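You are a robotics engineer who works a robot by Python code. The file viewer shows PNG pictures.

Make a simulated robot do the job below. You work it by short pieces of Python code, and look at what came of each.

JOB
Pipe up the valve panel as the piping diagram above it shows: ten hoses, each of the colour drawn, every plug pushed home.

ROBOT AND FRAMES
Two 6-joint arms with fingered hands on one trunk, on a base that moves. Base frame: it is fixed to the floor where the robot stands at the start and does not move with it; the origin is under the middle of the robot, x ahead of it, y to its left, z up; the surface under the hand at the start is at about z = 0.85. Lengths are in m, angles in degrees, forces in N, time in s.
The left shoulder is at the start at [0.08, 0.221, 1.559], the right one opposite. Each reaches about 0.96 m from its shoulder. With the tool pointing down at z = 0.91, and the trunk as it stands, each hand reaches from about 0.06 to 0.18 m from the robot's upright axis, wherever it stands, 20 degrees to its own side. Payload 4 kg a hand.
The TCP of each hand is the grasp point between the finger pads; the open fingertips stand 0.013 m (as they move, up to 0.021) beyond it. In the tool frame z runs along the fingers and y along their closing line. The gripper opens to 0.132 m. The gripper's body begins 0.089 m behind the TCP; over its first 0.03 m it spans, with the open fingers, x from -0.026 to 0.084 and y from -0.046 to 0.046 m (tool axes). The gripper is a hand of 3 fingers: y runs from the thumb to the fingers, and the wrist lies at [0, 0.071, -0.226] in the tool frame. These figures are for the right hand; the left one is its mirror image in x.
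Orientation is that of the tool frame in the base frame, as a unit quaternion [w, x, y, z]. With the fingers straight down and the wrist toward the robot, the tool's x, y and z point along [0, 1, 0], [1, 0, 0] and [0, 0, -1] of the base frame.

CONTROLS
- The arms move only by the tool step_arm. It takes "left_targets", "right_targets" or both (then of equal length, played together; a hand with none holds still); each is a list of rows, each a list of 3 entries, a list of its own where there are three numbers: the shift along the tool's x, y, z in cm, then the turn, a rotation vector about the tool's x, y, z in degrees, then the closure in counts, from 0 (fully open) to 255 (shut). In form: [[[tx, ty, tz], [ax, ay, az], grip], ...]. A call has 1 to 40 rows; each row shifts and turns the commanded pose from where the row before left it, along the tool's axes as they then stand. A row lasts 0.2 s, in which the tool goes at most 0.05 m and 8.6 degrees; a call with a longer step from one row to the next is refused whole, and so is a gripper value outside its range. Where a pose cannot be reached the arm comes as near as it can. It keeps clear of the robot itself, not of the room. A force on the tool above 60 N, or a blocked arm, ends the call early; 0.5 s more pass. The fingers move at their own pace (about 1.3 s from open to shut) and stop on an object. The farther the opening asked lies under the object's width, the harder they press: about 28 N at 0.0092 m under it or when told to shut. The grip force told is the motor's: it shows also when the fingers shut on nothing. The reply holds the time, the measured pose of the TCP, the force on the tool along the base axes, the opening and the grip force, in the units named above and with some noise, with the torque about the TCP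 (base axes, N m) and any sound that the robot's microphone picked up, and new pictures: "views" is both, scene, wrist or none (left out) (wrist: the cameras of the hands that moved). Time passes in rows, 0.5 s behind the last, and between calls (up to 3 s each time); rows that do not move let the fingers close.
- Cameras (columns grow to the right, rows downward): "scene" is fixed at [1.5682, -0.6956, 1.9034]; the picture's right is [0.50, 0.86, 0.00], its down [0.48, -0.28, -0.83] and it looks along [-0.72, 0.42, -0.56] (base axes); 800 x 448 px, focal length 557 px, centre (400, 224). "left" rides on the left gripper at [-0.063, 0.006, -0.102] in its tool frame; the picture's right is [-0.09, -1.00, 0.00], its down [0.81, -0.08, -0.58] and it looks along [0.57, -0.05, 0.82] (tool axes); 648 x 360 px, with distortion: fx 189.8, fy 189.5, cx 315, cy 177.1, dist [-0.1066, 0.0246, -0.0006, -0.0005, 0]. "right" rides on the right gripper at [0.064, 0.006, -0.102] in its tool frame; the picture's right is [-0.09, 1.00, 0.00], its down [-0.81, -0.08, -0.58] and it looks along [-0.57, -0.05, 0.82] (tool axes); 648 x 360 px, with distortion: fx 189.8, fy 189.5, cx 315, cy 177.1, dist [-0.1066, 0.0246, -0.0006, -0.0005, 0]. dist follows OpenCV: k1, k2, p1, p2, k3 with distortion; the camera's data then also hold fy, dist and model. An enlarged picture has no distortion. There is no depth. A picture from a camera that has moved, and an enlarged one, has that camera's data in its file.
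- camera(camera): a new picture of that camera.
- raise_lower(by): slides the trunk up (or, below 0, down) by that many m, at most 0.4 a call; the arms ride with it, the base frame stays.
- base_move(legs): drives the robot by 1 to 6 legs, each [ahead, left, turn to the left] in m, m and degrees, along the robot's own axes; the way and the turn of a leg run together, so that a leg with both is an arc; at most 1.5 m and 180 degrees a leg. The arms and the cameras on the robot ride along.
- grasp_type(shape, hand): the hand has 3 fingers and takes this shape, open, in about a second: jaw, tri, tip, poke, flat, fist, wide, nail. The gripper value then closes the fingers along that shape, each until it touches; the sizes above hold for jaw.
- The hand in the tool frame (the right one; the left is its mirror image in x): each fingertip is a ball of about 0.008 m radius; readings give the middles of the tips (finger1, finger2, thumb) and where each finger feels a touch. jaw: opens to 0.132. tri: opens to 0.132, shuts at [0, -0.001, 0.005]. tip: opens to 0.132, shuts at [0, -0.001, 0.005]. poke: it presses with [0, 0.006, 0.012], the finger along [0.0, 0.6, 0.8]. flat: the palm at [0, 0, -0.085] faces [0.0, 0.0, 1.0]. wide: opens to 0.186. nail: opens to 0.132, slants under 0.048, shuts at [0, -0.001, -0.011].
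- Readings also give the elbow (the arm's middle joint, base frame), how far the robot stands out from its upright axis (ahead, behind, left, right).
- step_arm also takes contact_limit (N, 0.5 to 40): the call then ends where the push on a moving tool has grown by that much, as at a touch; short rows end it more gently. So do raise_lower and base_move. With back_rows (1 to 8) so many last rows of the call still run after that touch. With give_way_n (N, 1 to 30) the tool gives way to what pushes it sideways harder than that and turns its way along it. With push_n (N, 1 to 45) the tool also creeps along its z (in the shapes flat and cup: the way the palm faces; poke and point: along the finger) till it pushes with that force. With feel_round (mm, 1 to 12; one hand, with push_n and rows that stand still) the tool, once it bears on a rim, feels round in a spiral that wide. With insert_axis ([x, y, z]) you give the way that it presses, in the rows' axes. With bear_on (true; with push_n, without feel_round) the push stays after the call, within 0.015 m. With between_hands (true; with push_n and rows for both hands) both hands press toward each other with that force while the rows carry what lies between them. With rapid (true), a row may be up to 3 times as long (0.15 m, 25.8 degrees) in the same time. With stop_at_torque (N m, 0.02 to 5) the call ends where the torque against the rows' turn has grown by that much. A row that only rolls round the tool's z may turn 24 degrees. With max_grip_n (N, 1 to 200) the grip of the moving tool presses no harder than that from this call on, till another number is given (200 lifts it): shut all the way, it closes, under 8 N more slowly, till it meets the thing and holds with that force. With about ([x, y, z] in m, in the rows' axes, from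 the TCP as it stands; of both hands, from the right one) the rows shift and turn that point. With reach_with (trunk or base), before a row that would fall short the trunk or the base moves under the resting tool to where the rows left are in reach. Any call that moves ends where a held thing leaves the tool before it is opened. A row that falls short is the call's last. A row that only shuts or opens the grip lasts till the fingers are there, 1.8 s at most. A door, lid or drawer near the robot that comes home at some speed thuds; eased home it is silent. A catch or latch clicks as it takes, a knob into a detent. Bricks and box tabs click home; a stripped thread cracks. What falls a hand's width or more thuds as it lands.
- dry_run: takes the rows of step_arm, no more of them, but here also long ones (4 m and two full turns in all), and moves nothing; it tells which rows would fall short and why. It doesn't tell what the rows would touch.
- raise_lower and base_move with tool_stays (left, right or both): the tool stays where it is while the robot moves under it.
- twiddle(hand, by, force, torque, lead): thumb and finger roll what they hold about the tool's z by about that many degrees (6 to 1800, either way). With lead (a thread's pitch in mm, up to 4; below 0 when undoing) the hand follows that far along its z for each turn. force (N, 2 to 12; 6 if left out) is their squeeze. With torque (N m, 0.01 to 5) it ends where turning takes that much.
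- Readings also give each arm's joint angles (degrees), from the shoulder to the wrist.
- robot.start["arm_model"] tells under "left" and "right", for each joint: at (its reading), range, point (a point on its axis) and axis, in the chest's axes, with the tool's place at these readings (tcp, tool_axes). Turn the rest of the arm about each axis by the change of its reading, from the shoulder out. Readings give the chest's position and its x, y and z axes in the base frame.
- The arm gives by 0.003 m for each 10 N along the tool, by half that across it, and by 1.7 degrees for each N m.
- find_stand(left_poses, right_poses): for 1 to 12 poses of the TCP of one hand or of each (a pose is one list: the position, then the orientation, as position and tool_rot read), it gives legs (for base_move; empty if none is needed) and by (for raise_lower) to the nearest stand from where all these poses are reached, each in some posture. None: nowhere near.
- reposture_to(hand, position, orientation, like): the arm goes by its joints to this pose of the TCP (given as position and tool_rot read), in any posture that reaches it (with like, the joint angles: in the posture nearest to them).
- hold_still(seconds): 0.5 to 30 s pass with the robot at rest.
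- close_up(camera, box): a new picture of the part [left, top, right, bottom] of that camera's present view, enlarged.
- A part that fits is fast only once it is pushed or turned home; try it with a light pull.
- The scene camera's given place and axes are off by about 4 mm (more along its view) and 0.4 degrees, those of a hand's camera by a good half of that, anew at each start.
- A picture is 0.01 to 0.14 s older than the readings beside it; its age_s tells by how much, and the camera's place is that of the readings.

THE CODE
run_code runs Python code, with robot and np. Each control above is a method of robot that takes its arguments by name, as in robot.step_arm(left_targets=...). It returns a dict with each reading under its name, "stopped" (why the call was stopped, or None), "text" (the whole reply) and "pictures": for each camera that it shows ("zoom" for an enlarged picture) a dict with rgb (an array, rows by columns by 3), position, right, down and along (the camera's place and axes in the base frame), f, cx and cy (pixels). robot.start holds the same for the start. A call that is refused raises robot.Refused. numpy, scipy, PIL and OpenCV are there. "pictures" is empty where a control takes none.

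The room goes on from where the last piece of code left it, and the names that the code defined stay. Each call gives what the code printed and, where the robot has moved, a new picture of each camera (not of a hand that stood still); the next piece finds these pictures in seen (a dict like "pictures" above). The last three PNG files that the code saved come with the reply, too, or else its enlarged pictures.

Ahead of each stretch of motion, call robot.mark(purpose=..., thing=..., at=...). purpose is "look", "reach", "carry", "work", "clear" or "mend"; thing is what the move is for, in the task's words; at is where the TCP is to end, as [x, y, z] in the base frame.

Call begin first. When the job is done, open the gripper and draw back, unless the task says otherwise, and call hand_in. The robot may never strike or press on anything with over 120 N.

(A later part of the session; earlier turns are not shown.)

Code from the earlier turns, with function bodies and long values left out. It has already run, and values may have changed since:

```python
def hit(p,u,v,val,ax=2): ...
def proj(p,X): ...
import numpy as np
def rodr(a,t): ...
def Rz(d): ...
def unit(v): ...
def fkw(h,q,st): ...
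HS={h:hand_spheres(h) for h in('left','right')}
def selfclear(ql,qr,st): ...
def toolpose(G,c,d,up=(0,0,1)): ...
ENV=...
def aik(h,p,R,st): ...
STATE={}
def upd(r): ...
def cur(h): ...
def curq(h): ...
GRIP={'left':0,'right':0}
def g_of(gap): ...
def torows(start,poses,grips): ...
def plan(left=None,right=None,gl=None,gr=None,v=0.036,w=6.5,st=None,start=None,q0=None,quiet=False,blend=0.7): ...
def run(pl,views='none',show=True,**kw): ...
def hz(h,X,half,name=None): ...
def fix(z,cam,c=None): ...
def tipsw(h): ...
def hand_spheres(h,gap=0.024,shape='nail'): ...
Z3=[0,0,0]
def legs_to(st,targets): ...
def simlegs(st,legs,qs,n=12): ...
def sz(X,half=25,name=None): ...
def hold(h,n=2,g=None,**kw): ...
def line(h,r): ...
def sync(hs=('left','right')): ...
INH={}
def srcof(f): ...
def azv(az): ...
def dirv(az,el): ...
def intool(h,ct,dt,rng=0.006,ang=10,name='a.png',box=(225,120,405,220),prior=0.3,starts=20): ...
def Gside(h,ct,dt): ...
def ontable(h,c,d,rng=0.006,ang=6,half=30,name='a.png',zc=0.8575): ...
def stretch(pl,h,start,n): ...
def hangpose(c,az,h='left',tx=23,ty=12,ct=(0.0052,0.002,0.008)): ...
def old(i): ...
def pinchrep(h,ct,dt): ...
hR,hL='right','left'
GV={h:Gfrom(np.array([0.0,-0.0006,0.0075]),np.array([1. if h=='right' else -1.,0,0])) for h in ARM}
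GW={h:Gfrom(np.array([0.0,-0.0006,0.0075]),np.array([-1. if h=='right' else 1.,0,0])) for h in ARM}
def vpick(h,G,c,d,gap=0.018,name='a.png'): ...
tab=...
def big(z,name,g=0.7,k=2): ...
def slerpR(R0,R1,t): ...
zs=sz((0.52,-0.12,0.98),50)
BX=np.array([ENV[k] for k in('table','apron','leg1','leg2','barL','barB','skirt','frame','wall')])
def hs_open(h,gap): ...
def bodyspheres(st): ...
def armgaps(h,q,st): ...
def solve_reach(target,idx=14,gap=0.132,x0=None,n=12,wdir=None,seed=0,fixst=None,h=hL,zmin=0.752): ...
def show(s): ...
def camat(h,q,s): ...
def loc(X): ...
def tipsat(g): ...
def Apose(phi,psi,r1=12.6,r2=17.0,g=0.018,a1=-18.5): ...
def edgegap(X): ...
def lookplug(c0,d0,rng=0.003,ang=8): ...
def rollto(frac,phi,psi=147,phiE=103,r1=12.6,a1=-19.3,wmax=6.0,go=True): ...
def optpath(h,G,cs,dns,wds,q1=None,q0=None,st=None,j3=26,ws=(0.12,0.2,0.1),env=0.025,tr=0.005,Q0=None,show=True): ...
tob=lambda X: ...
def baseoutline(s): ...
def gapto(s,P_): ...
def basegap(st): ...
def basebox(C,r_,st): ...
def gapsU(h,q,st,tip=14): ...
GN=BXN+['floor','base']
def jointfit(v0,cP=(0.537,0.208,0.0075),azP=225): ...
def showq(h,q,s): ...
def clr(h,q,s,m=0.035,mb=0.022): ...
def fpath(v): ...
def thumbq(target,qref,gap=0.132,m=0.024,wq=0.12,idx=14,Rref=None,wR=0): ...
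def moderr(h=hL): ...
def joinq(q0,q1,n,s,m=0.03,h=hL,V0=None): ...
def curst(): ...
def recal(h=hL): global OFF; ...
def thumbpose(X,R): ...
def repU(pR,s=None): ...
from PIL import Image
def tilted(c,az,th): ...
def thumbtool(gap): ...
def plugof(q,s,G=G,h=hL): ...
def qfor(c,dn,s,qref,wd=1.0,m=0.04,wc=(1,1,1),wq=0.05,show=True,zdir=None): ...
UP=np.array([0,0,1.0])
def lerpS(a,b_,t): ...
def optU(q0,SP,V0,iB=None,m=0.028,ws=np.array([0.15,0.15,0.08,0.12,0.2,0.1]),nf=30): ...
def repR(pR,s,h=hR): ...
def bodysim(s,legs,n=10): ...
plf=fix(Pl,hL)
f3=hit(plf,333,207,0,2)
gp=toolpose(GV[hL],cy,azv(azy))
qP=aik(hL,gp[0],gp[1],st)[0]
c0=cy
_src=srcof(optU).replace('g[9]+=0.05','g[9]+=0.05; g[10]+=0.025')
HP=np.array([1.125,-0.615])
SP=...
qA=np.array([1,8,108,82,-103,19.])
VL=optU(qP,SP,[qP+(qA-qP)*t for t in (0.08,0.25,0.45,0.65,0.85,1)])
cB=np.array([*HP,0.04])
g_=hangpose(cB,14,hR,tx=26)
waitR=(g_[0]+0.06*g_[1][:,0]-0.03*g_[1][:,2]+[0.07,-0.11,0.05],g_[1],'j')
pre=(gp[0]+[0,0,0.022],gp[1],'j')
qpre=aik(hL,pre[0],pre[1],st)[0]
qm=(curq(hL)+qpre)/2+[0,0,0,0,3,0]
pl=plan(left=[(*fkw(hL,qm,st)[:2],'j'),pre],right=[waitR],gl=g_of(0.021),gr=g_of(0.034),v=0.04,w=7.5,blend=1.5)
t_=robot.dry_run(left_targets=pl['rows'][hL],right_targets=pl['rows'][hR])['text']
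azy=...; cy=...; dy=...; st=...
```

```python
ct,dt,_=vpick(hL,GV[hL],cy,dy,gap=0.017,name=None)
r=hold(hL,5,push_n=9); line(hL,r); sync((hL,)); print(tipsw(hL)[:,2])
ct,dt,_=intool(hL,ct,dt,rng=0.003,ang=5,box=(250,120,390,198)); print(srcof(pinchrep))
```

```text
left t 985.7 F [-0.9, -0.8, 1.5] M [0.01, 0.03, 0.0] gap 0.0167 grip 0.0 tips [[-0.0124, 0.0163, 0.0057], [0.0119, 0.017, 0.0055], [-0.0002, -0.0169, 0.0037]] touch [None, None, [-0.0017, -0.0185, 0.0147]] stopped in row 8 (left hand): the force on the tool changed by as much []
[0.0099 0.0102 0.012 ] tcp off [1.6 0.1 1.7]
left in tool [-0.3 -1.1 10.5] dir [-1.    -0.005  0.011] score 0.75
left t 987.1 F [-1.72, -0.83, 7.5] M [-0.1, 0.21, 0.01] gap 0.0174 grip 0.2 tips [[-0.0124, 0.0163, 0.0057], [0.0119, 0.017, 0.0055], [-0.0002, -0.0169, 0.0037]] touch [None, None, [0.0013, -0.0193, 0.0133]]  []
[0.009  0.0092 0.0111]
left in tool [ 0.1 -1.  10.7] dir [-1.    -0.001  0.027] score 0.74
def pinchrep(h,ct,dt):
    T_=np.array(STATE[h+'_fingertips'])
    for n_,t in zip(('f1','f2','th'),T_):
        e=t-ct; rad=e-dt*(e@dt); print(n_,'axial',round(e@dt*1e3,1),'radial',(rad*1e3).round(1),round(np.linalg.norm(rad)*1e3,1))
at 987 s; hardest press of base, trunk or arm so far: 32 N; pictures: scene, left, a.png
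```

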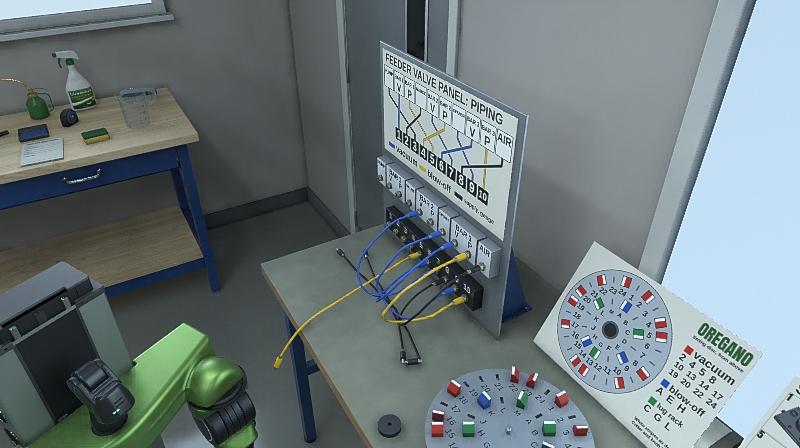

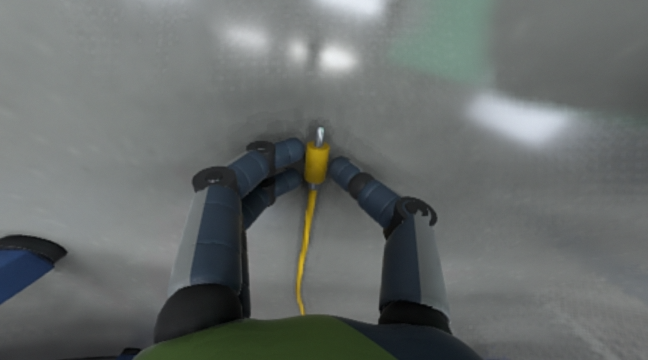

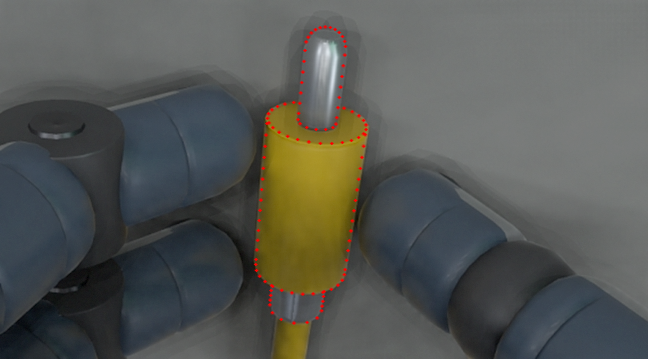

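```python
st=recal(); INH[hL]=GV[hL]; HS[hL]=hand_spheres(hL,0.011,'jaw'); HS[hR]=hand_spheres(hR,0.034,'jaw')
def liftrows(VL,st,cB,azR,zt=0.5205,n2=11,nR=7,v=0.042):
    W=[(*fkw(hL,q,st)[:2],'j') for q in VL]; pl=plan(left=W,gl=255,v=v,w=7.5,blend=1.5,quiet=True); PL_=list(pl['poses'][hL]); p1,R1=PL_[-1]; c1=plugof(VL[-1],st,INH[hL])[0]
    for t in np.arange(1,n2+1)/n2: PL_.append((p1+[0,0,(zt-c1[2])*(1-(1-t)**1.6)],R1))
    g_=hangpose(cB,azR,hR,tx=26); pre=(g_[0]+0.044*g_[1][:,0]-0.022*g_[1][:,2],g_[1]); pr,Rr=cur(hR); n=len(PL_); PR_=[]
    for i in range(n):
        t=np.clip((i+1-(n-nR))/nR,0,1); t=t*t*(3-2*t); PR_.append((pr+(pre[0]-pr)*t-0.02*azv(azR)*np.sin(np.pi*t),slerpR(Rr,pre[1],t)))
    print('rows',n,'margin',pl['rep'][hL]['margin'],'L',min(int(np.delete(gapsU(hL,q,st,None)[1],9).min()*1e3) for q in pl['QQ'][hL]),'R',repR(pre,st))
    return {hL:torows(cur(hL),PL_,[255]*n),hR:torows(cur(hR),PR_,[int(g_of(0.034))]*n)},g_
cT,dT,_=plugof(VL[-1],st); print(cT,dT)
cB=np.array([cT[0]-dT[0]*0.04,cT[1]-dT[1]*0.04,0.030]); print(cB)
rows,g_=liftrows(VL,st,cB,14); print(robot.dry_run(left_targets=rows[hL],right_targets=rows[hR])['text'][:500]); print([round(float(np.linalg.norm(r_[0])),1) for r_ in rows[hL]],[round(float(np.linalg.norm(r_[0])),1) for r_ in rows[hR]])
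```

```text
model err mm [ 2.6 -0.3 -0.2] deg [ 0.01 -0.03  0.06] elbow [ 0.7439 -0.5789  0.4104] [ 2.3  0.  -1. ] q [ -10.8   20.5   46.    -6.5 -106.2   -9.4]
[ 1.1262 -0.6155  0.4953] [-0.1035 -0.3073  0.946 ]
[ 1.1303 -0.6032  0.03  ]
rows 30 margin (7.2, 3, 'J4') L -6 R ([-36.0, 14.0, 58.0, -37.0, -82.0, -25.0], [('floor', 42), ('base', -14)], np.float64(0.114))
every row is in reach
left fingertips at the last pose, as now bent (base frame): [[1.128, -0.603, 0.534], [1.131, -0.594, 0.512], [1.113, -0.626, 0.512]]
right fingertips at the last pose, as now bent (base frame): [[1.069, -0.6, 0.034], [1.091, -0.596, 0.044], [1.096, -0.645, 0.031]]
[0.2, 0.7, 1.5, 1.9, 2.5, 2.6, 2.6, 2.5, 2.6, 3.1, 3.5, 3.9, 4.2, 4.2, 4.1, 4.1, 4.1, 3.1, 1.0, 0.4, 0.3, 0.3, 0.3, 0.3, 0.2, 0.2, 0.2, 0.2, 0.1, 0.1] [0.0, 0.0, 0.0, 0.0, 0.0, 0.0, 0.0, 0.0, 0.0, 0.0, 0.0, 0.0, 0.0, 0.0, 0.0, 0.0, 0.0, 0.0, 0.0, 0.0, 0.0, 0.0, 0.0, 0.9, 2.4, 3.1, 3.2, 2.9, 2.2, 0.9]
at 987 s; hardest press of base, trunk or arm so far: 32 N; pictures: scene
```

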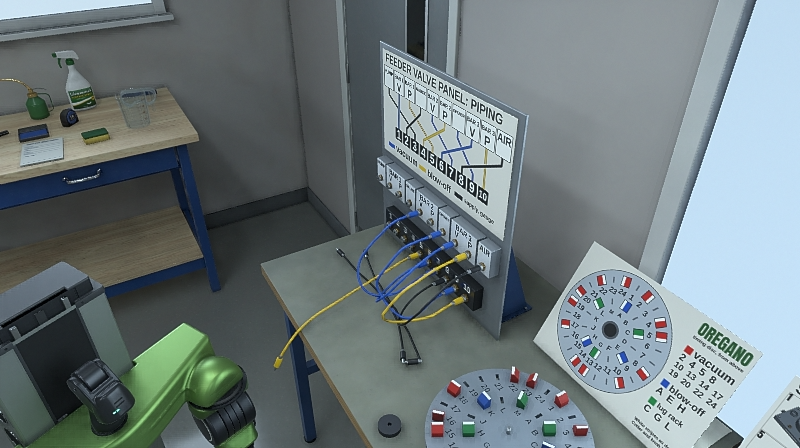

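```python
r=upd(robot.step_arm(left_targets=[[Z3,[1.0,0,0],GRIP[hL]],[Z3,[0.8,0,0],GRIP[hL]],[Z3,Z3,GRIP[hL]]],about=[0,-0.018,0.014],push_n=6)); line(hL,r)
r=hold(hL,1,255,push_n=6,max_grip_n=3); line(hL,r); sync((hL,))
def snap(h=hL,box=(250,120,390,198)):
    o=robot.close_up(camera=h,box=list(box)); return o['pictures']['zoom']
def ymask(z):
    a=z['rgb'].astype(float); m=((a[...,0]+a[...,1])/2-a[...,2])>45; m[300:]=False; v,u=np.nonzero(m); return (round(u.mean(),1),round(v.mean(),1),int(m.sum()),int(np.percentile(v,0.5))) if m.sum()>50 else None
z0=snap(); print(ymask(z0))
robot.mark(purpose='mend',thing='yellow hose: lift it from the floor to hang for the right hand',at=fkw(hL,VL[-1],st)[0].tolist())
p,R=cur(hL); r=upd(robot.step_arm(left_targets=torows((p,R),[(p+[0,0,z_],R) for z_ in (0.005,0.012,0.018)],[255]*3))); line(hL,r); t1=r['clock']
z1=snap(); print(ymask(z1)); z2=snap(); z3=snap(); print(ymask(z2),ymask(z3)); sync((hL,)); print(STATE['clock']-t1,STATE['left_fingertips'])
Image.fromarray(np.hstack([z['rgb'][:,170:470] for z in (z0,z1,z3)])).save('a.png')
```

```text
left t 988.1 F [0.7, -0.2, 5.6] M [-0.01, -0.09, -0.03] gap 0.0159 grip 0.1 tips [[-0.0114, 0.0153, 0.0053], [0.0114, 0.0165, 0.005], [-0.0002, -0.0187, 0.0043]] touch [[-0.0108, 0.0134, 0.0141], [0.0111, 0.0136, 0.0141], None]  []
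left t 989.0 F [3.3, 0.0, 5.7] M [0.0, -0.09, 0.01] gap 0.0113 grip 3.1 tips [[-0.0114, 0.0144, 0.0051], [0.0118, 0.0136, 0.0048], [0.0001, -0.0139, 0.0042]] touch [[-0.0116, 0.0116, 0.0125], [0.0115, 0.0109, 0.0121], [0.0, -0.0073, 0.0054]]  []
(np.float64(305.3), np.float64(198.0), 14814, 107)
left t 990.1 F [-0.1, 0.4, 0.0] M [0.02, 0.0, 0.03] gap 0.0103 grip 3.2 tips [[-0.0114, 0.0144, 0.0051], [0.0121, 0.0144, 0.006], [0.0001, -0.0139, 0.0042]] touch [[-0.0109, 0.0065, 0.0061], [0.0106, 0.0082, 0.0057], [-0.0008, -0.0068, 0.0067]]  []
(np.float64(305.1), np.float64(195.7), 14224, 106)
(np.float64(305.1), np.float64(195.7), 14278, 106) (np.float64(305.2), np.float64(195.6), 14127, 106)
0.0 [[-0.0114, 0.0144, 0.0051], [0.0121, 0.0144, 0.006], [0.0001, -0.0139, 0.0042]]
at 990 s; hardest press of base, trunk or arm so far: 32 N; pictures: scene, left, a.png
```

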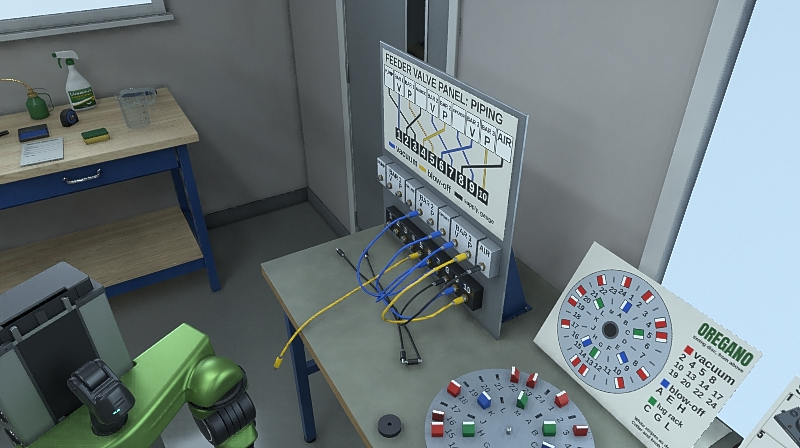

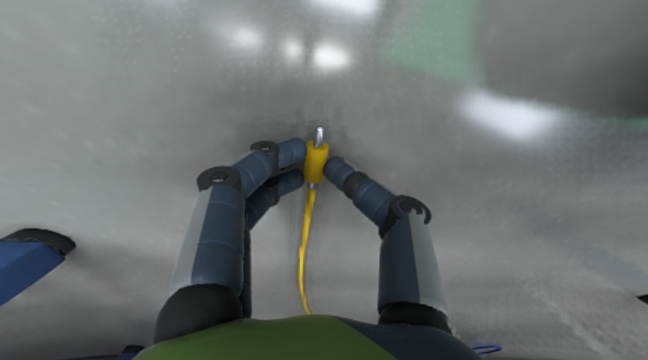

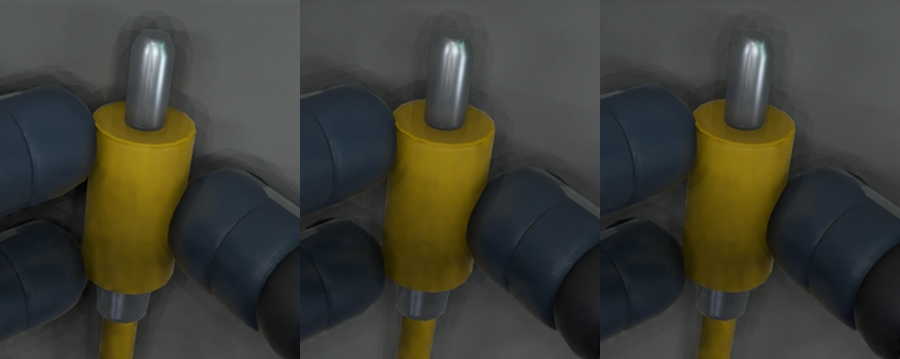

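```python
sync(); st=curst(); rows,g_=liftrows(VL,st,cB,14,n2=10,nR=6,v=0.045)
robot.mark(purpose='mend',thing='yellow hose: lift it to hang, right hand to its lower plug',at=g_[0].tolist())
r=run(dict(rows=rows),show=False); line(hL,r); sync(); z4=snap(); print(ymask(z4)); big(z4,'a.png',0.8,1)
Pr=robot.camera(camera=hR)['pictures'][hR]; big(Pr,'b.png',0.7,2); print(proj(fix(Pr,hR),cB))
```

```text
rows 29 margin (4.7, 0, 'J4') L -7 R ([-36.0, 14.0, 58.0, -37.0, -82.0, -25.0], [('floor', 42), ('base', -14)], np.float64(0.113))
left t 996.2 F [-0.3, 0.2, -0.4] M [-0.01, -0.02, 0.0] gap 0.0 grip 3.0 tips [[-0.0122, 0.0085, 0.0057], [0.012, 0.0076, 0.005], [0.0007, -0.0065, 0.0042]] touch None stopped in row 29 (left hand): the held thing left the tool; the comma ['heard: thud']
None
[367.6821 157.4866]
at 997 s; hardest press of base, trunk or arm so far: 32 N; pictures: scene, right, left, a.png, b.png
```

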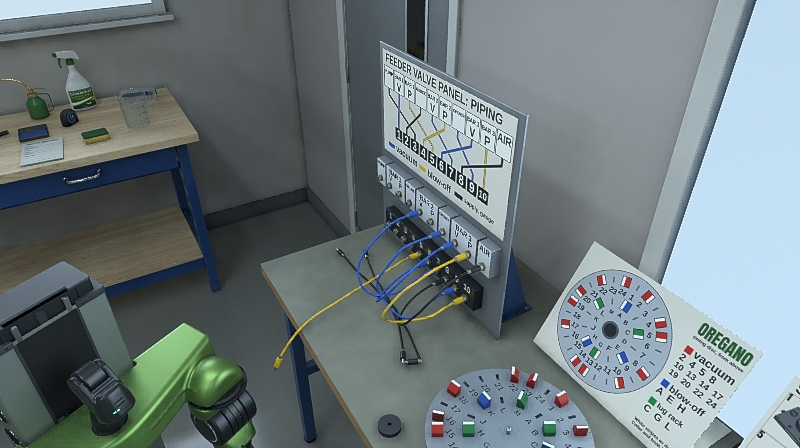

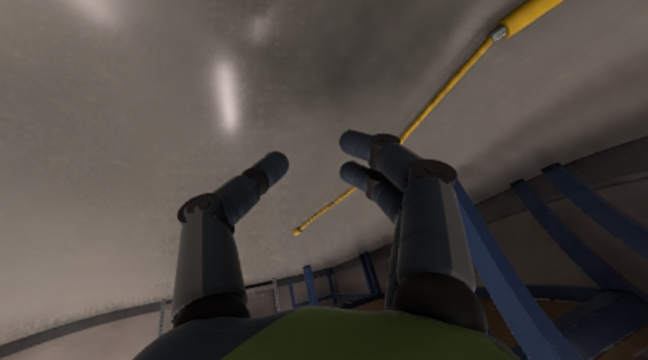

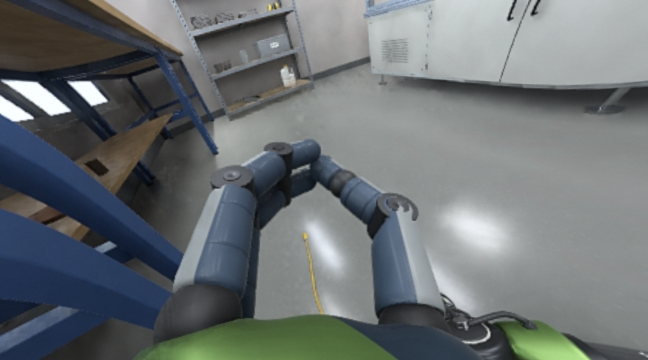

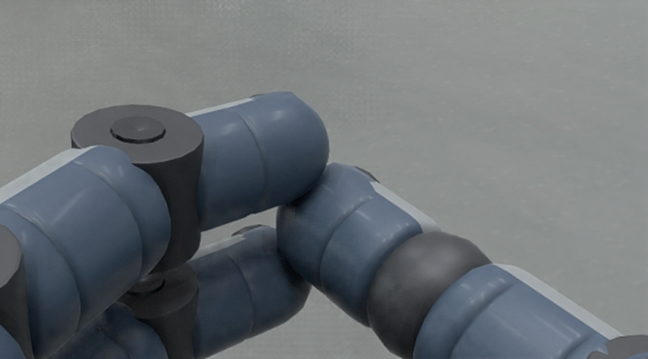

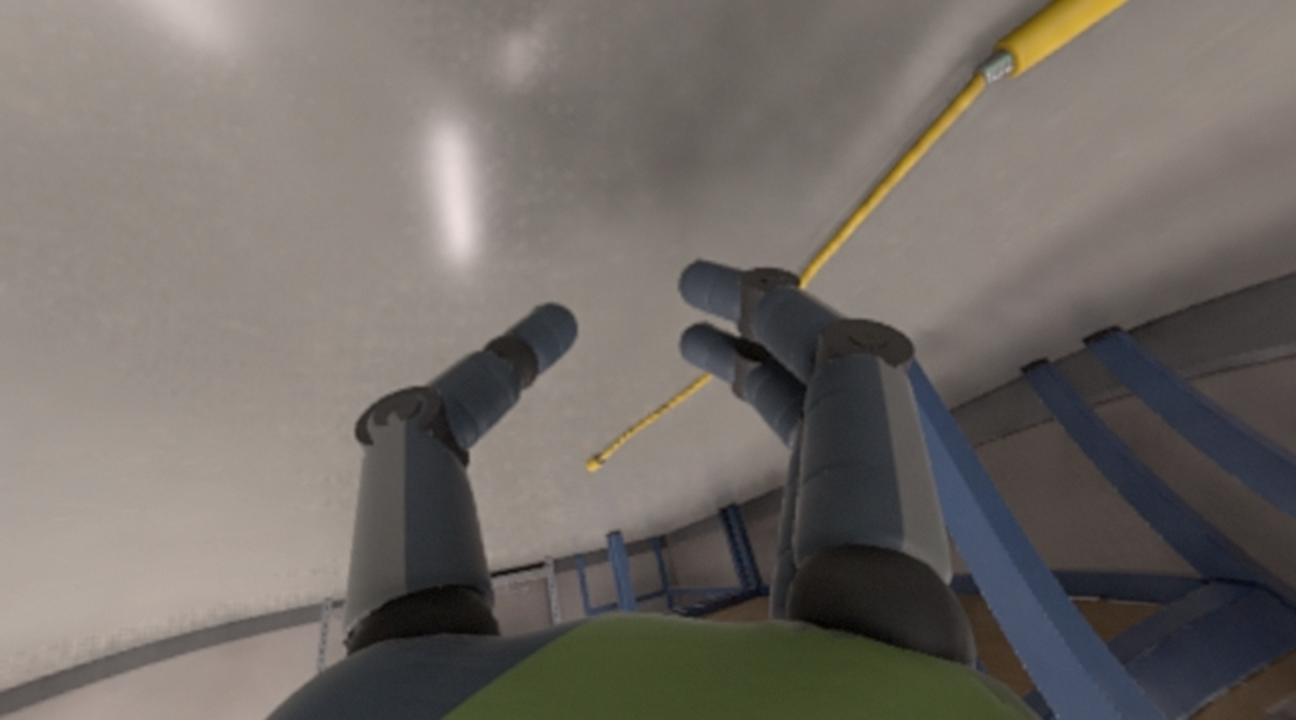

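```python
st=recal(); pr=fix(robot.camera(camera=hR)['pictures'][hR],hR); pl_=fix(robot.camera(camera=hL)['pictures'][hL],hL)
print('R',[hit(pr,u/2,v/2,z_,2).round(3).tolist() for u,v,z_ in((1070,20,0.0075),(1000,67,0.007),(940,125,0.004),(860,215,0.003),(805,285,0.003),(705,380,0.003),(640,425,0.003),(594,464,0.0075))])
print('L',[hit(pl_,u,v,z_,2).round(3).tolist() for u,v,z_ in((305,237,0.0075),(310,262,0.003),(315,290,0.003),(320,312,0.003))])
gA=hit(pl_,305,237,0.0075,2); zA=hz(hL,gA,30); big(zA,'a.png',0.8,1); zA2=hz(hR,gA,20); big(zA2,'b.png',0.7,1); print(cur(hL)[0],cur(hR)[0],curq(hL),curq(hR)); print(GV[hR],GW[hR]); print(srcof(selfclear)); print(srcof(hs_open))
```

```text
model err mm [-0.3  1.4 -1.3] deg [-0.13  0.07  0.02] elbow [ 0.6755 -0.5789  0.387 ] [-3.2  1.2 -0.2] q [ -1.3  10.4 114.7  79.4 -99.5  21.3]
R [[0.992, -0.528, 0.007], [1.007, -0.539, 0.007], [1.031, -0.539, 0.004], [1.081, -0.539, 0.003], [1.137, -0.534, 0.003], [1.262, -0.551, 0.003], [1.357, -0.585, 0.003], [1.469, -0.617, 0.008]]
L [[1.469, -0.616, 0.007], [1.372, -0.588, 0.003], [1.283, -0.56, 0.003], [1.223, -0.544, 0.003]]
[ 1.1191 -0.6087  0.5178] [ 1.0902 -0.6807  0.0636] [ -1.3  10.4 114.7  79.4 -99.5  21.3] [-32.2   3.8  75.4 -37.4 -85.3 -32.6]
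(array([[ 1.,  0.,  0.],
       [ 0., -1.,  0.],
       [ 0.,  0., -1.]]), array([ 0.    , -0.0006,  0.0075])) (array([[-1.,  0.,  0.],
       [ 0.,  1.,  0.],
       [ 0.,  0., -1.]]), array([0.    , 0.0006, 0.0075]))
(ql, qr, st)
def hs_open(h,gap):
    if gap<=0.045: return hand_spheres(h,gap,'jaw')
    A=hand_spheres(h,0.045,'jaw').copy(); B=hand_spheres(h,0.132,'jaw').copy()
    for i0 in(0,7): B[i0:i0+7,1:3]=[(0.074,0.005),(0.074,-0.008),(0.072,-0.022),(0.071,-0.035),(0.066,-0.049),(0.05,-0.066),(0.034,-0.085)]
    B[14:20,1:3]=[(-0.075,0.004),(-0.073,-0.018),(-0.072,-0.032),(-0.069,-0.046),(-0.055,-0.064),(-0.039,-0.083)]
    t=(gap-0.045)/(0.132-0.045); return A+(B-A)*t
at 997 s; hardest press of base, trunk or arm so far: 32 N; pictures: a.png, b.png
```

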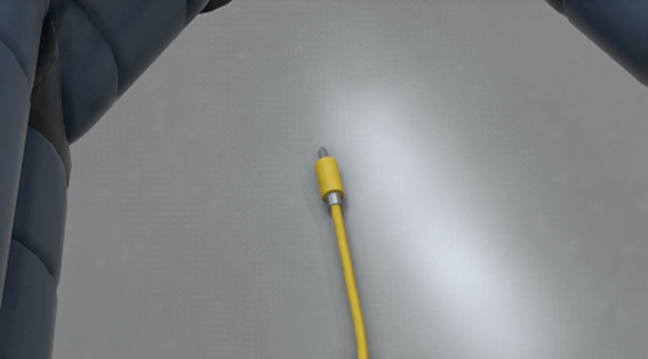

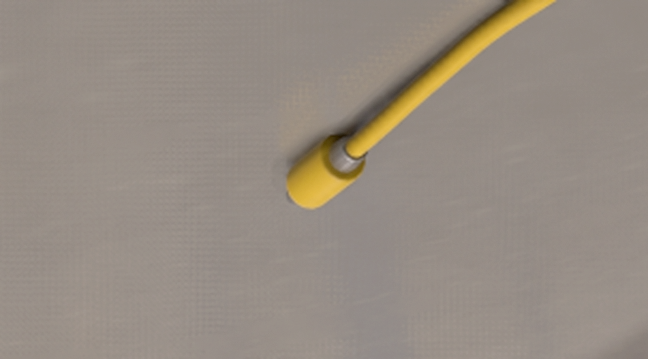

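```python
from scipy.optimize import minimize
import matplotlib; matplotlib.use('Agg')
NS=28; LH=0.49; dsg=LH/NS
def chain(th,p0): return np.vstack([p0,p0+np.cumsum(dsg*np.c_[np.cos(th),np.sin(th)],axis=0)])
def elast(p0,th0,Lg,mp,ground,Ft=0.0,init=None,pin=None):
    w=np.ones(NS+1)*dsg; w[0]+=mp; w[-1]+=mp
    def E(v):
        th=v[:NS]; P_=chain(th,p0 if pin is None else np.zeros(2))
        if pin is not None: P_=P_-P_[pin]+p0
        e=0.5*Lg**3*np.sum(np.diff(th)**2)/dsg+w@P_[:,1]-Ft*P_[-1,0]+2e2*np.sum(np.minimum(ground(P_),0)**2)
        if th0 is not None: e+=0.5*Lg**3*(th[0]-th0)**2/dsg*2
        return e*1e3
    v=minimize(E,init if init is not None else np.zeros(NS),method='L-BFGS-B',options=dict(maxiter=800,maxfun=1e6)).x; P_=chain(v,p0 if pin is None else np.zeros(2))
    return (P_ if pin is None else P_-P_[pin]+p0),v
zs=fix(robot.camera(camera='scene')['pictures']['scene'],'scene'); print(hit(zs,278,363,-0.45,1).round(3))
tab=lambda P_: np.maximum(P_[:,1]-0.853,P_[:,0]-0.388)
for Lg in (0.08,0.1,0.12,0.15):
    for mp in (0.1,0.25):
        P_,v=elast(np.array([0.02,0.934]),0,Lg,mp,tab,init=np.r_[np.full(21,-0.2),np.full(7,-0.8)]); print(Lg,mp,P_[-1].round(3),round(np.degrees(v[-1])))
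zy=sz(np.array([0.49,-0.42,0.80]),40,'a.png')
```

```text
Traceback (most recent call last):
  File "code548", line 2, in <module>
    import matplotlib; matplotlib.use('Agg')
    ^^^^^^^^^^^^^^^^^
ModuleNotFoundError: No module named 'matplotlib'
at 997 s; hardest press of base, trunk or arm so far: 32 N; pictures: none, as the robot has not moved
```

```python
exec(old(548).replace("import matplotlib; matplotlib.use('Agg')",""))
```

```text
[ 0.486 -0.45   0.733]
0.08 0.1 [0.431 0.748] -74
0.08 0.25 [0.413 0.739] -84
0.1 0.1 [0.445 0.755] -63
0.1 0.25 [0.424 0.742] -77
0.12 0.1 [0.459 0.762] -54
0.12 0.25 [0.433 0.745] -70
0.15 0.1 [0.472 0.776] -43
0.15 0.25 [0.448 0.754] -59
at 997 s; hardest press of base, trunk or arm so far: 32 N; pictures: a.png
```

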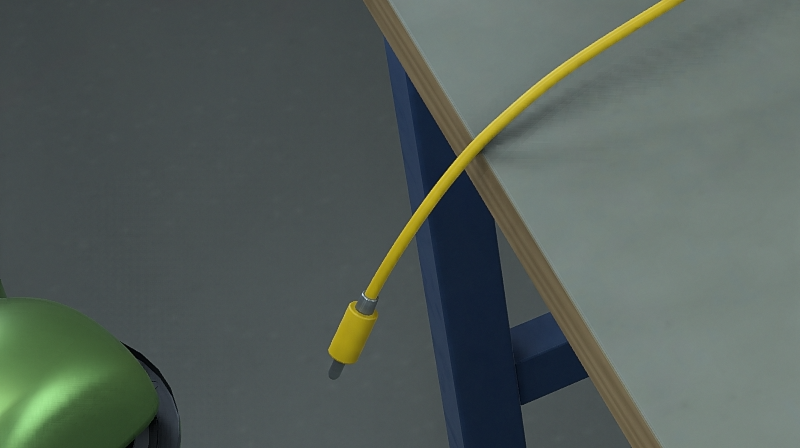

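```python
flo=lambda P_: P_[:,1]-0.003
for h_ in (0.10,0.14,0.18):
    for Ft in (0.0,0.15,0.3):
        P_,v=elast(np.array([0,h_]),np.radians(-10),0.11,0.12,flo,Ft,init=np.r_[np.full(14,-h_/0.25),np.zeros(14)])
        print(h_,Ft,'z at x=.15,.18,.21,.24,.27',np.interp([0.15,0.18,0.21,0.24,0.27],P_[:,0],P_[:,1]).round(3),'s',np.interp([0.15,0.21,0.27],P_[:,0],np.arange(NS+1)*dsg).round(3),'span',P_[-1,0].round(3))
for pin in (11,12,14):
    for z_ in (0.2,0.3):
        P_,v=elast(np.array([0,z_]),None,0.11,0.12,flo,0,init=np.r_[np.full(pin,1.0),np.full(NS-pin,-1.0)],pin=pin); print(round(pin*dsg,3),z_,'A',P_[0].round(3),round(np.degrees(v[0])),'at pin',round(np.degrees(v[pin])),'B',P_[-1].round(3),round(np.degrees(v[-1])))
```

```text
0.1 0.0 z at x=.15,.18,.21,.24,.27 [0.024 0.013 0.007 0.004 0.003] s [0.169 0.231 0.292] span 0.468
0.1 0.15 z at x=.15,.18,.21,.24,.27 [0.03  0.019 0.011 0.006 0.004] s [0.166 0.229 0.29 ] span 0.47
0.1 0.3 z at x=.15,.18,.21,.24,.27 [0.035 0.025 0.016 0.01  0.006] s [0.164 0.227 0.288] span 0.472
0.14 0.0 z at x=.15,.18,.21,.24,.27 [0.037 0.022 0.012 0.006 0.003] s [0.183 0.249 0.31 ] span 0.45
0.14 0.15 z at x=.15,.18,.21,.24,.27 [0.049 0.033 0.021 0.012 0.007] s [0.177 0.243 0.305] span 0.455
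0.14 0.3 z at x=.15,.18,.21,.24,.27 [0.058 0.043 0.03  0.02  0.013] s [0.172 0.238 0.3  ] span 0.459
0.18 0.0 z at x=.15,.18,.21,.24,.27 [0.049 0.029 0.016 0.008 0.004] s [0.202 0.271 0.332] span 0.428
0.18 0.15 z at x=.15,.18,.21,.24,.27 [0.069 0.048 0.031 0.019 0.011] s [0.189 0.259 0.323] span 0.437
0.18 0.3 z at x=.15,.18,.21,.24,.27 [0.082 0.063 0.047 0.033 0.022] s [0.18  0.25  0.315] span 0.443
0.192 0.2 A [-0.095  0.042] 75 at pin 4 B [0.205 0.003] -54
0.192 0.3 A [-0.118  0.166] 69 at pin -22 B [0.082 0.03 ] -87
0.21 0.2 A [-0.094  0.023] 78 at pin 3 B [0.175 0.003] -63
0.21 0.3 A [-0.112  0.141] 75 at pin -18 B [0.088 0.051] -86
0.245 0.2 A [-0.119  0.003] 76 at pin -10 B [0.119 0.003] -76
0.245 0.3 A [-0.1    0.094] 82 at pin -11 B [0.1   0.094] -82
at 997 s; hardest press of base, trunk or arm so far: 32 N; pictures: none, as the robot has not moved
```

```python
ENV['leg4']=[1.33,1.38,-0.353,-0.303,0,0.8]; ENV['bench2']=[1.3,2.6,-0.385,0.31,0.76,0.86]; BX[3]=[1.225,1.38,-0.355,-0.303,0,0.8]
cA,dA=ontable(hL,(1.469,-0.616,0.0075),azv(-16),rng=0.006,ang=8,half=22,zc=0.0065,name=None); azA=np.degrees(np.arctan2(dA[1],dA[0])); print(azA)
CG=np.array([1.256,-0.552,0.0]); uH=azv(-15)
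def cagepose(h,C,u,tl,tb,z):
    """ring across the hose (direction u, to the right); wrist leant tl along -u and tb toward the robot; z = height of the TCP"""
    fw=np.cross([0,0,1],u); R=np.stack([-u,fw,[0,0,-1]],1); R=rodr(fw,np.radians(-tl))@rodr(u,np.radians(tb))@R
    return np.array([C[0],C[1],z]),R
HS[hL]=hand_spheres(hL,0.04,'jaw'); HS[hR]=hand_spheres(hR,0.021,'jaw')
gA=toolpose(GW[hR],cA,dA); gC=cagepose(hL,CG,uH,25,10,0.024); print('z',gC[1][:,2].round(2),'x',gC[1][:,0].round(2))
def qof(h,pR,s): a=aik(h,pR[0],pR[1],s); return a[0] if a else None
for SG in ((1.20,-1.0,72,st[3]),(1.18,-1.02,68,st[3]),(1.15,-1.0,62,st[3])):
    qa,qc=qof(hR,gA,SG),qof(hL,gC,SG); print(SG[:3],'R',repR(gA,SG),'L',repR(gC,SG,hL))
    if qa is None or qc is None: continue
    up_=(gA[0]+[0,0,0.22]-0.02*uH,gA[1]); print('   up',repR(up_,SG),'self',selfclear(qc,qa,SG),selfclear(qc,qof(hR,up_,SG),SG))
    for tb in (15,25):
        ax=dA; up2=(up_[0],rodr(ax,np.radians(tb))@gA[1]); print('   up leant',tb,up2[1][:,2].round(2),repR(up2,SG))
```

```text
plug [ 1.4685 -0.6176  0.0065] [ 0.9695 -0.2453  0.    ] 0.83 | free z [ 1.475  -0.6182 -0.002 ] 0.84
-14.197585717858338
z [ 0.45  0.06 -0.89] x [-0.88  0.23 -0.42]
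(1.2, -1.0, 72) R ([-11.0, 16.0, 53.0, 5.0, -109.0, 7.0], [('floor', 20), ('base', 8)], np.float64(0.162)) L ([-5.0, 6.0, 66.0, 26.0, -100.0, -1.0], [('floor', 27), ('base', -29)], np.float64(0.112))
   up ([-14.0, 12.0, 97.0, 12.0, -147.0, 18.0], [('base', 38)], np.float64(0.134)) self 0.10497666283845958 0.16578848705491717
   up leant 15 [ 0.06  0.25 -0.97] ([-15.0, 3.0, 109.0, 7.0, -137.0, 16.0], [('base', 25)], np.float64(0.088))
   up leant 25 [ 0.1   0.41 -0.91] ([-17.0, -3.0, 115.0, 4.0, -127.0, 15.0], [('base', 21)], np.float64(0.061))
(1.18, -1.02, 68) R ([-13.0, 26.0, 38.0, 4.0, -103.0, 5.0], [('floor', 20)], np.float64(0.209)) L ([-2.0, 8.0, 64.0, 26.0, -99.0, -0.0], [('floor', 27), ('base', -27)], np.float64(0.125))
   up ([-16.0, 17.0, 89.0, 9.0, -145.0, 14.0], [], np.float64(0.163)) self 0.10494652677864114 0.16571881098774943
   up leant 15 [ 0.06  0.25 -0.97] ([-17.0, 9.0, 102.0, 6.0, -136.0, 12.0], [('base', 33)], np.float64(0.115))
   up leant 25 [ 0.1   0.41 -0.91] ([-18.0, 3.0, 109.0, 3.0, -127.0, 12.0], [('base', 25)], np.float64(0.084))
(1.15, -1.0, 62) R ([-16.0, 29.0, 32.0, 1.0, -101.0, 2.0], [('floor', 20)], np.float64(0.223)) L ([-0.0, 3.0, 69.0, 28.0, -99.0, 4.0], [('floor', 27), ('base', -31)], np.float64(0.1))
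   up ([-18.0, 19.0, 87.0, 5.0, -145.0, 7.0], [], np.float64(0.167)) self 0.10495477283354576 0.16568431233240283
   up leant 15 [ 0.06  0.25 -0.97] ([-19.0, 10.0, 101.0, 3.0, -136.0, 7.0], [('base', 35)], np.float64(0.119))
   up leant 25 [ 0.1   0.41 -0.91] ([-19.0, 4.0, 108.0, 2.0, -127.0, 6.0], [('base', 26)], np.float64(0.088))
at 997 s; hardest press of base, trunk or arm so far: 32 N; pictures: 2043_zoom.png
```

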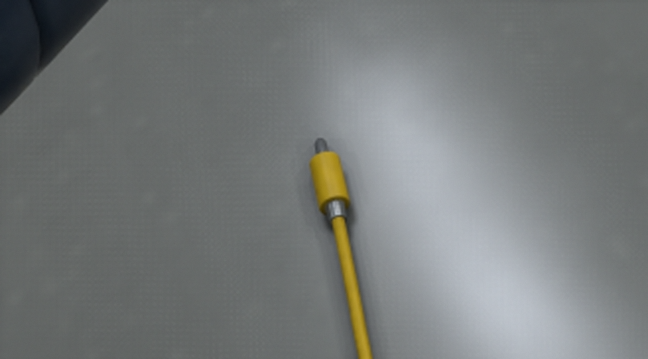

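```python
def lifted(gA,c,d,dz,back,lean,pitch):
    side=np.cross(d,[0,0,1]); Rr=rodr(side,np.radians(pitch))@rodr(d,np.radians(lean)); c=np.array(c); return c+[0,0,dz]-back*np.array(d)+Rr@(gA[0]-c),Rr@gA[1]
gC=cagepose(hL,CG,uH,20,5,0.024)
for SG in ((1.22,-1.04,76,st[3]),(1.20,-1.035,72,st[3])):
    qa,qc=qof(hR,gA,SG),qof(hL,gC,SG); print(SG[:3],'R',repR(gA,SG),'L',repR(gC,SG,hL))
    for dz,bk,ln,pt in ((0.022,0,0,0),(0.06,0,10,6),(0.13,0.005,26,14),(0.22,0.02,42,20)):
        u_=lifted(gA,cA,dA,dz,bk,ln,pt); print('   ',dz,repR(u_,SG),round(selfclear(qc,qof(hR,u_,SG),SG),3))
SG=(1.22,-1.04,76,st[3]); HS[hL]=hand_spheres(hL,0.003,'jaw'); HS[hR]=hand_spheres(hR,0.034,'jaw')
def hangd(c,d,az,h=hR,tx=26,ty=12,ct=(0.0052,0.002,0.008)):
    sg=1 if h=='right' else -1; dt=unit([sg*np.tan(np.radians(tx)),-np.tan(np.radians(ty)),1]); return toolpose(Gside(h,(sg*ct[0],ct[1],ct[2]),dt),c,d,-azv(az))
CT=np.array([1.27,-0.56]); 
for tl,tb in ((30,35),(45,35)):
    top=cagepose(hL,CT,uH,tl,tb,0.26); qt=qof(hL,top,SG); print('top',tl,tb,top[1][:,2].round(2),repR(top,SG,hL))
    cH=np.r_[CT+uH[:2]*0.095,0.05]; dH=unit(uH*0.12+[0,0,-1])
    for az in (75,105,135):
        g_=hangd(cH,dH,az); pre=(g_[0]+0.044*g_[1][:,0]-0.022*g_[1][:,2],g_[1]); print('   ',az,repR(g_,SG),repR(pre,SG),round(selfclear(qt,qof(hR,g_,SG),SG),3) if qof(hR,g_,SG) is not None else None)
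```

```text
(1.22, -1.04, 76) R ([-10.0, 21.0, 45.0, 7.0, -106.0, 10.0], [('floor', 20), ('base', 35)], np.float64(0.191)) L ([-7.0, 19.0, 49.0, 21.0, -102.0, -2.0], [('floor', 29), ('base', 23)], np.float64(0.18))
    0.022 ([-10.0, 19.0, 53.0, 7.0, -111.0, 10.0], [('floor', 42), ('base', 29)], np.float64(0.177)) 0.091
    0.06 ([-14.0, 9.0, 74.0, 2.0, -114.0, 16.0], [('base', -1)], np.float64(0.12)) 0.083
    0.13 ([-22.0, -0.0, 96.0, -8.0, -114.0, 22.0], [('base', 8)], np.float64(0.068)) 0.098
    0.22 ([-32.0, -6.0, 113.0, -20.0, -115.0, 24.0], [('base', 20)], np.float64(0.05)) 0.143
(1.2, -1.035, 72) R ([-12.0, 24.0, 40.0, 5.0, -104.0, 7.0], [('floor', 20)], np.float64(0.206)) L ([-6.0, 16.0, 53.0, 22.0, -103.0, 1.0], [('floor', 29), ('base', 9)], np.float64(0.167))
    0.022 ([-12.0, 21.0, 49.0, 5.0, -110.0, 8.0], [('floor', 42), ('base', 40)], np.float64(0.19)) 0.091
    0.06 ([-16.0, 11.0, 72.0, 1.0, -113.0, 14.0], [('base', 4)], np.float64(0.129)) 0.083
    0.13 ([-23.0, 1.0, 95.0, -9.0, -114.0, 19.0], [('base', 8)], np.float64(0.072)) 0.098
    0.22 ([-32.0, -5.0, 112.0, -20.0, -113.0, 21.0], [('base', 20)], np.float64(0.051)) 0.143
top 30 35 [ 0.54  0.45 -0.71] ([-7.0, -6.0, 117.0, 32.0, -110.0, 16.0], [('base', 20)], np.float64(0.051))
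    75 ([-39.0, 3.0, 76.0, -43.0, -85.0, -39.0], [('base', -23)], np.float64(0.064)) ([-43.0, -4.0, 83.0, -42.0, -89.0, -36.0], [('base', -33)], np.float64(0.05)) 0.018
    105 ([-32.0, -2.0, 82.0, -39.0, -64.0, -70.0], [('base', -26)], np.float64(0.056)) ([-32.0, -10.0, 90.0, -39.0, -65.0, -71.0], [('base', -32)], np.float64(0.049)) 0.059
    135 ([-24.0, -2.0, 82.0, -20.0, -48.0, -112.0], [('base', -21)], np.float64(0.062)) ([-18.0, -7.0, 89.0, -15.0, -48.0, -120.0], [('base', -21)], np.float64(0.047)) 0.089
top 45 35 [ 0.71  0.4  -0.58] ([1.0, -8.0, 112.0, 47.0, -107.0, 9.0], [('base', 21)], np.float64(0.046))
    75 ([-39.0, 3.0, 76.0, -43.0, -85.0, -39.0], [('base', -23)], np.float64(0.064)) ([-43.0, -4.0, 83.0, -42.0, -89.0, -36.0], [('base', -33)], np.float64(0.05)) 0.022
    105 ([-32.0, -2.0, 82.0, -39.0, -64.0, -70.0], [('base', -26)], np.float64(0.056)) ([-32.0, -10.0, 90.0, -39.0, -65.0, -71.0], [('base', -32)], np.float64(0.049)) 0.062
    135 ([-24.0, -2.0, 82.0, -20.0, -48.0, -112.0], [('base', -21)], np.float64(0.062)) ([-18.0, -7.0, 89.0, -15.0, -48.0, -120.0], [('base', -21)], np.float64(0.047)) 0.091
at 997 s; hardest press of base, trunk or arm so far: 32 N; pictures: none, as the robot has not moved
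```

```python
st=recal(); SG=(1.21,-1.038,74,st[3]); legs=legs_to(st,[SG[:3]]); print(legs); HS[hL]=hand_spheres(hL,0.003,'jaw'); simlegs(st,legs,{hL:curq(hL),hR:curq(hR)}); print(bodysim(st,legs))
Y3=np.array([[0.975,-0.52,0],[1.03,-0.539,0],[1.137,-0.534,0],[1.25,-0.55,0],[1.37,-0.588,0],[1.49,-0.62,0]])
x,y,h_=st[:3]; o=[]
for k in range(10):
    d_=Rz(h_+legs[0][2]/20)@np.array([legs[0][0]/10,legs[0][1]/10,0]); x+=d_[0];y+=d_[1];h_+=legs[0][2]/10; o.append(round(gapto((x,y,h_,0),Y3),2))
print(o); assert min(o)>0.06
robot.mark(purpose='mend',thing='yellow hose on the floor: stand facing it, to take it with both hands',at=fkw(hR,curq(hR),SG)[0].tolist())
r=upd(robot.base_move(legs=legs)); print(r['stopped']); sync(); st=recal(); print(np.round(st,3))
```

```text
model err mm [-0. -0. -0.] deg [-0.13  0.08  0.02] elbow [ 0.6755 -0.5789  0.387 ] [-3.  -0.3  1.2] q [ -1.3  10.4 114.7  79.4 -99.5  21.3]
[[0.2461, -0.5918, 46.84]]
end [ 1.21  -1.038 74.002] {'left': (0.123, 0, 11, 2, 'leg4'), 'right': (0.191, 0, 11, 2, 'leg4'), 'base': (0.384, 0, 0, 'leg1')}
[np.float64(0.207)]
[0.18, 0.18, 0.17, 0.17, 0.17, 0.17, 0.18, 0.18, 0.19, 0.19]
None
model err mm [-6.8  4.9  2.3] deg [-0.16 -0.    0.11] elbow [ 1.0476 -0.8017  0.3861] [-7.5 -0.9  2.2] q [ -1.3  10.4 114.8  79.4 -99.5  21.3]
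[ 1.207 -1.034 74.055  0.748]
at 1000 s; hardest press of base, trunk or arm so far: 32 N; pictures: scene, right, left
```

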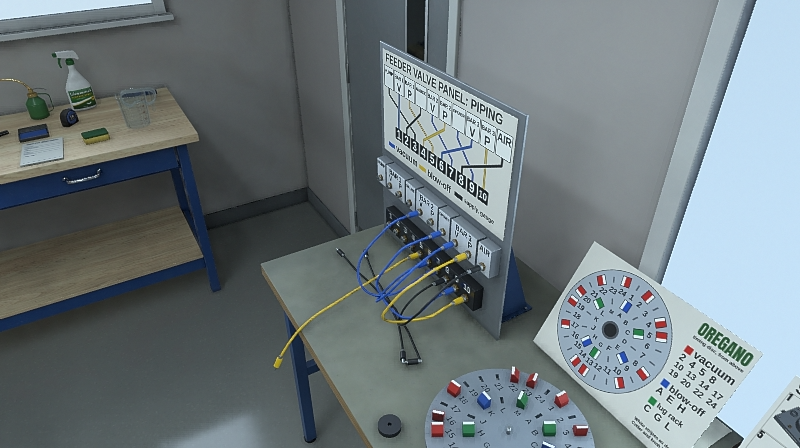

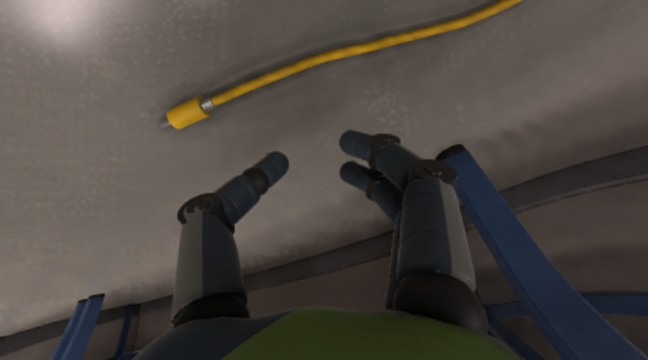

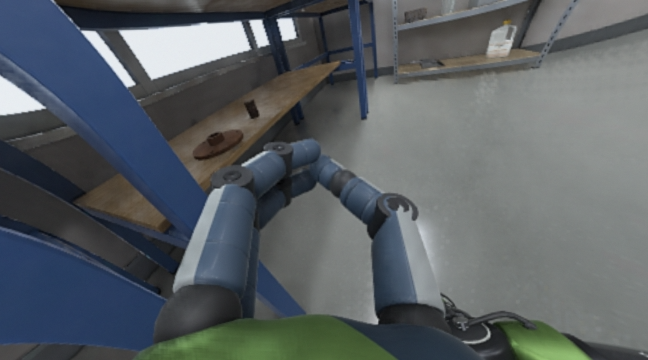

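```python
cA,dA=ontable(hR,cA,dA,rng=0.008,ang=8,half=30,zc=0.0065,name=None); pr=fix(seen['right'],hR); print([hit(pr,u,v,0.002,2).round(3).tolist() for u,v in((300,66),(400,40),(470,20),(515,3))])
HS[hL]=hs_open(hL,0.05); HS[hR]=hand_spheres(hR,0.021,'jaw')
gA=toolpose(GW[hR],cA,dA); gC=cagepose(hL,CG,uH,20,3,0.040); qc=qof(hL,gC,st); qL0=curq(hL); print(qc.round())
VC=joinq(qL0,qc,3,st,m=0.02)
preA=(gA[0]+[0,0,0.022],gA[1],'j'); qa=qof(hR,preA,st); qm=(curq(hR)+qa)/2; pm,Rm=fkw(hR,qm,st)[:2]
pl=plan(left=[(*fkw(hL,q,st)[:2],'j') for q in VC]+[(*gC,'j')],right=[(pm+[0,0,0.015],Rm,'j'),preA],gl=g_of(0.05),gr=g_of(0.021),v=0.042,w=7.5,blend=1.5)
print([[int(np.delete(gapsU(h,q,st,None)[1],9).min()*1e3) for q in pl['QQ'][h]] for h in (hL,hR)]); print([[round(p_[2]*1e3) for p_,_ in pl['poses'][h]] for h in (hL,hR)]); t_=robot.dry_run(left_targets=pl['rows'][hL],right_targets=pl['rows'][hR])['text']; print(t_[:600])
```

```text
plug [ 1.469  -0.6141  0.0065] [ 0.9675 -0.2529  0.    ] 0.64 | free z [ 1.4696 -0.6138  0.0058] 0.64
[[1.386, -0.59, 0.002], [1.317, -0.566, 0.002], [1.266, -0.55, 0.002], [1.237, -0.542, 0.002]]
[  -7.   17.   54.   22. -107.    1.]
[-3.0, 12.0, 100.0, 65.0, -101.0, 16.0] [ 1.38 -0.46  0.38] base 0.039
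[-4.0, 14.0, 85.0, 51.0, -103.0, 11.0] [ 1.36 -0.46  0.25] base 0.04
[-6.0, 15.0, 70.0, 36.0, -105.0, 6.0] [ 1.32 -0.49  0.13] base 0.031
left 15 rows {'margin': (8.2, 14, 'J4'), 'env': (0.057, 5, 2, 'leg4'), 'trunk': 0.141, 'jump': 5} end [  -7.   17.   54.   22. -107.    1.]
right 15 rows {'margin': (4.4, 14, 'J4'), 'env': (0.167, 12, 29, 'leg4'), 'trunk': 0.075, 'jump': 4} end [ -10.   20.   51.    6. -111.    9.]
arm-arm (0.03, 6)
[[36, 36, 37, 38, 39, 40, 41, 38, 35, 33, 30, 27, 25, 21, 20], [-19, -18, -17, -16, -14, -13, -11, -7, -1, 5, 12, 20, 28, 33, 34]]
[[509, 481, 441, 401, 361, 320, 280, 241, 202, 165, 130, 98, 67, 46, 40], [63, 60, 57, 54, 51, 49, 47, 45, 42, 39, 37, 35, 35, 36, 36]]
every row is in reach
left fingertips at the last pose, as now bent (base frame): [[1.27, -0.552, 0.038], [1.248, -0.546, 0.03], [1.257, -0.559, 0.035]]
right fingertips at the last pose, as now bent (base frame): [[1.463, -0.586, 0.03], [1.486, -0.593, 0.03], [1.462, -0.639, 0.031]]
at 1000 s; hardest press of base, trunk or arm so far: 32 N; pictures: scene, 2049_zoom.png
```

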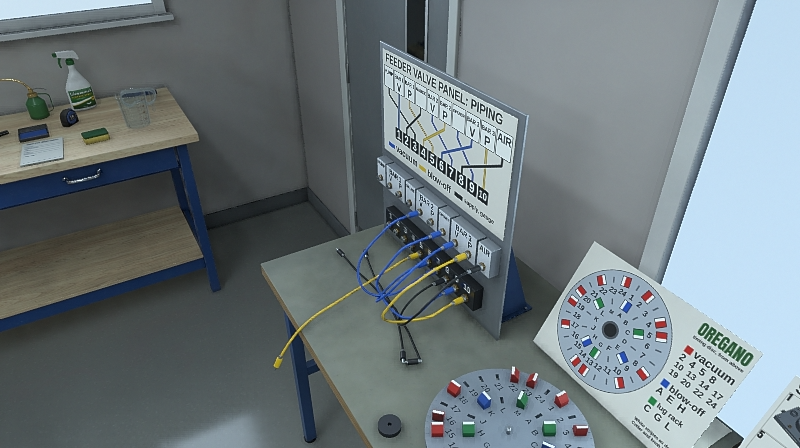

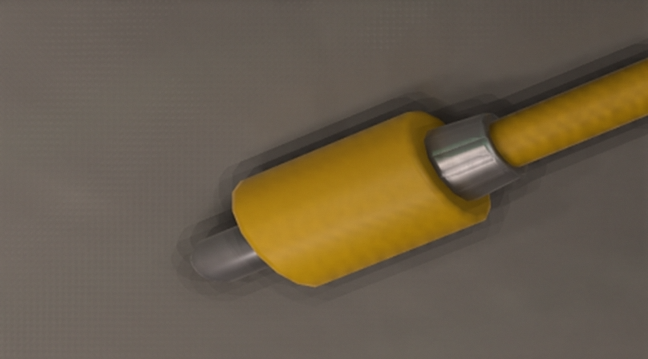

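```python
CG=np.array([1.256,-0.548,0]); gC=cagepose(hL,CG,uH,20,3,0.040)
pl=plan(left=[(*fkw(hL,q,st)[:2],'j') for q in VC]+[(*gC,'j')],right=[(pm+[0,0,0.015],Rm,'j'),preA],gl=g_of(0.05),gr=g_of(0.021),v=0.042,w=7.5,blend=1.5,quiet=True)
n=pl['n']; PR_=list(stretch(pl,hR,cur(hR),10)); PR_+= [PR_[-1]]*(n-10); PL_=pl['poses'][hL]
print([round(selfclear(qof(hL,a_,st),qof(hR,b_,st),st),3) for a_,b_ in zip(PL_,PR_)])
rows={hL:pl['rows'][hL],hR:torows(cur(hR),PR_,[int(g_of(0.021))]*n)}; print(max(np.linalg.norm(r_[1]) for r_ in rows[hR]))
assert min(selfclear(qof(hL,a_,st),qof(hR,b_,st),st) for a_,b_ in zip(PL_,PR_))>0.035
robot.mark(purpose='mend',thing='yellow hose on the floor: right hand to its plug, left hand astride its middle',at=gA[0].tolist())
r=run(dict(rows=rows),show=False); line(hL,r); line(hR,r); sync(); st=recal()
cA,dA=ontable(hR,cA,dA,rng=0.005,ang=6,half=30,zc=0.0065,name='a.png'); print(tipsw(hL))
```

```text
[np.float64(0.161), np.float64(0.134), np.float64(0.104), np.float64(0.079), np.float64(0.055), np.float64(0.042), np.float64(0.047), np.float64(0.068), np.float64(0.09), np.float64(0.081), np.float64(0.087), np.float64(0.104), np.float64(0.097), np.float64(0.093), np.float64(0.093)]
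14.191456507349764
Traceback (most recent call last):
  File "code555", line 8, in <module>
    r=run(dict(rows=rows),show=False); line(hL,r); line(hR,r); sync(); st=recal()
Refused: row 1 steps farther than a row can; nothing moved
at 1000 s; hardest press of base, trunk or arm so far: 32 N; pictures: scene
```

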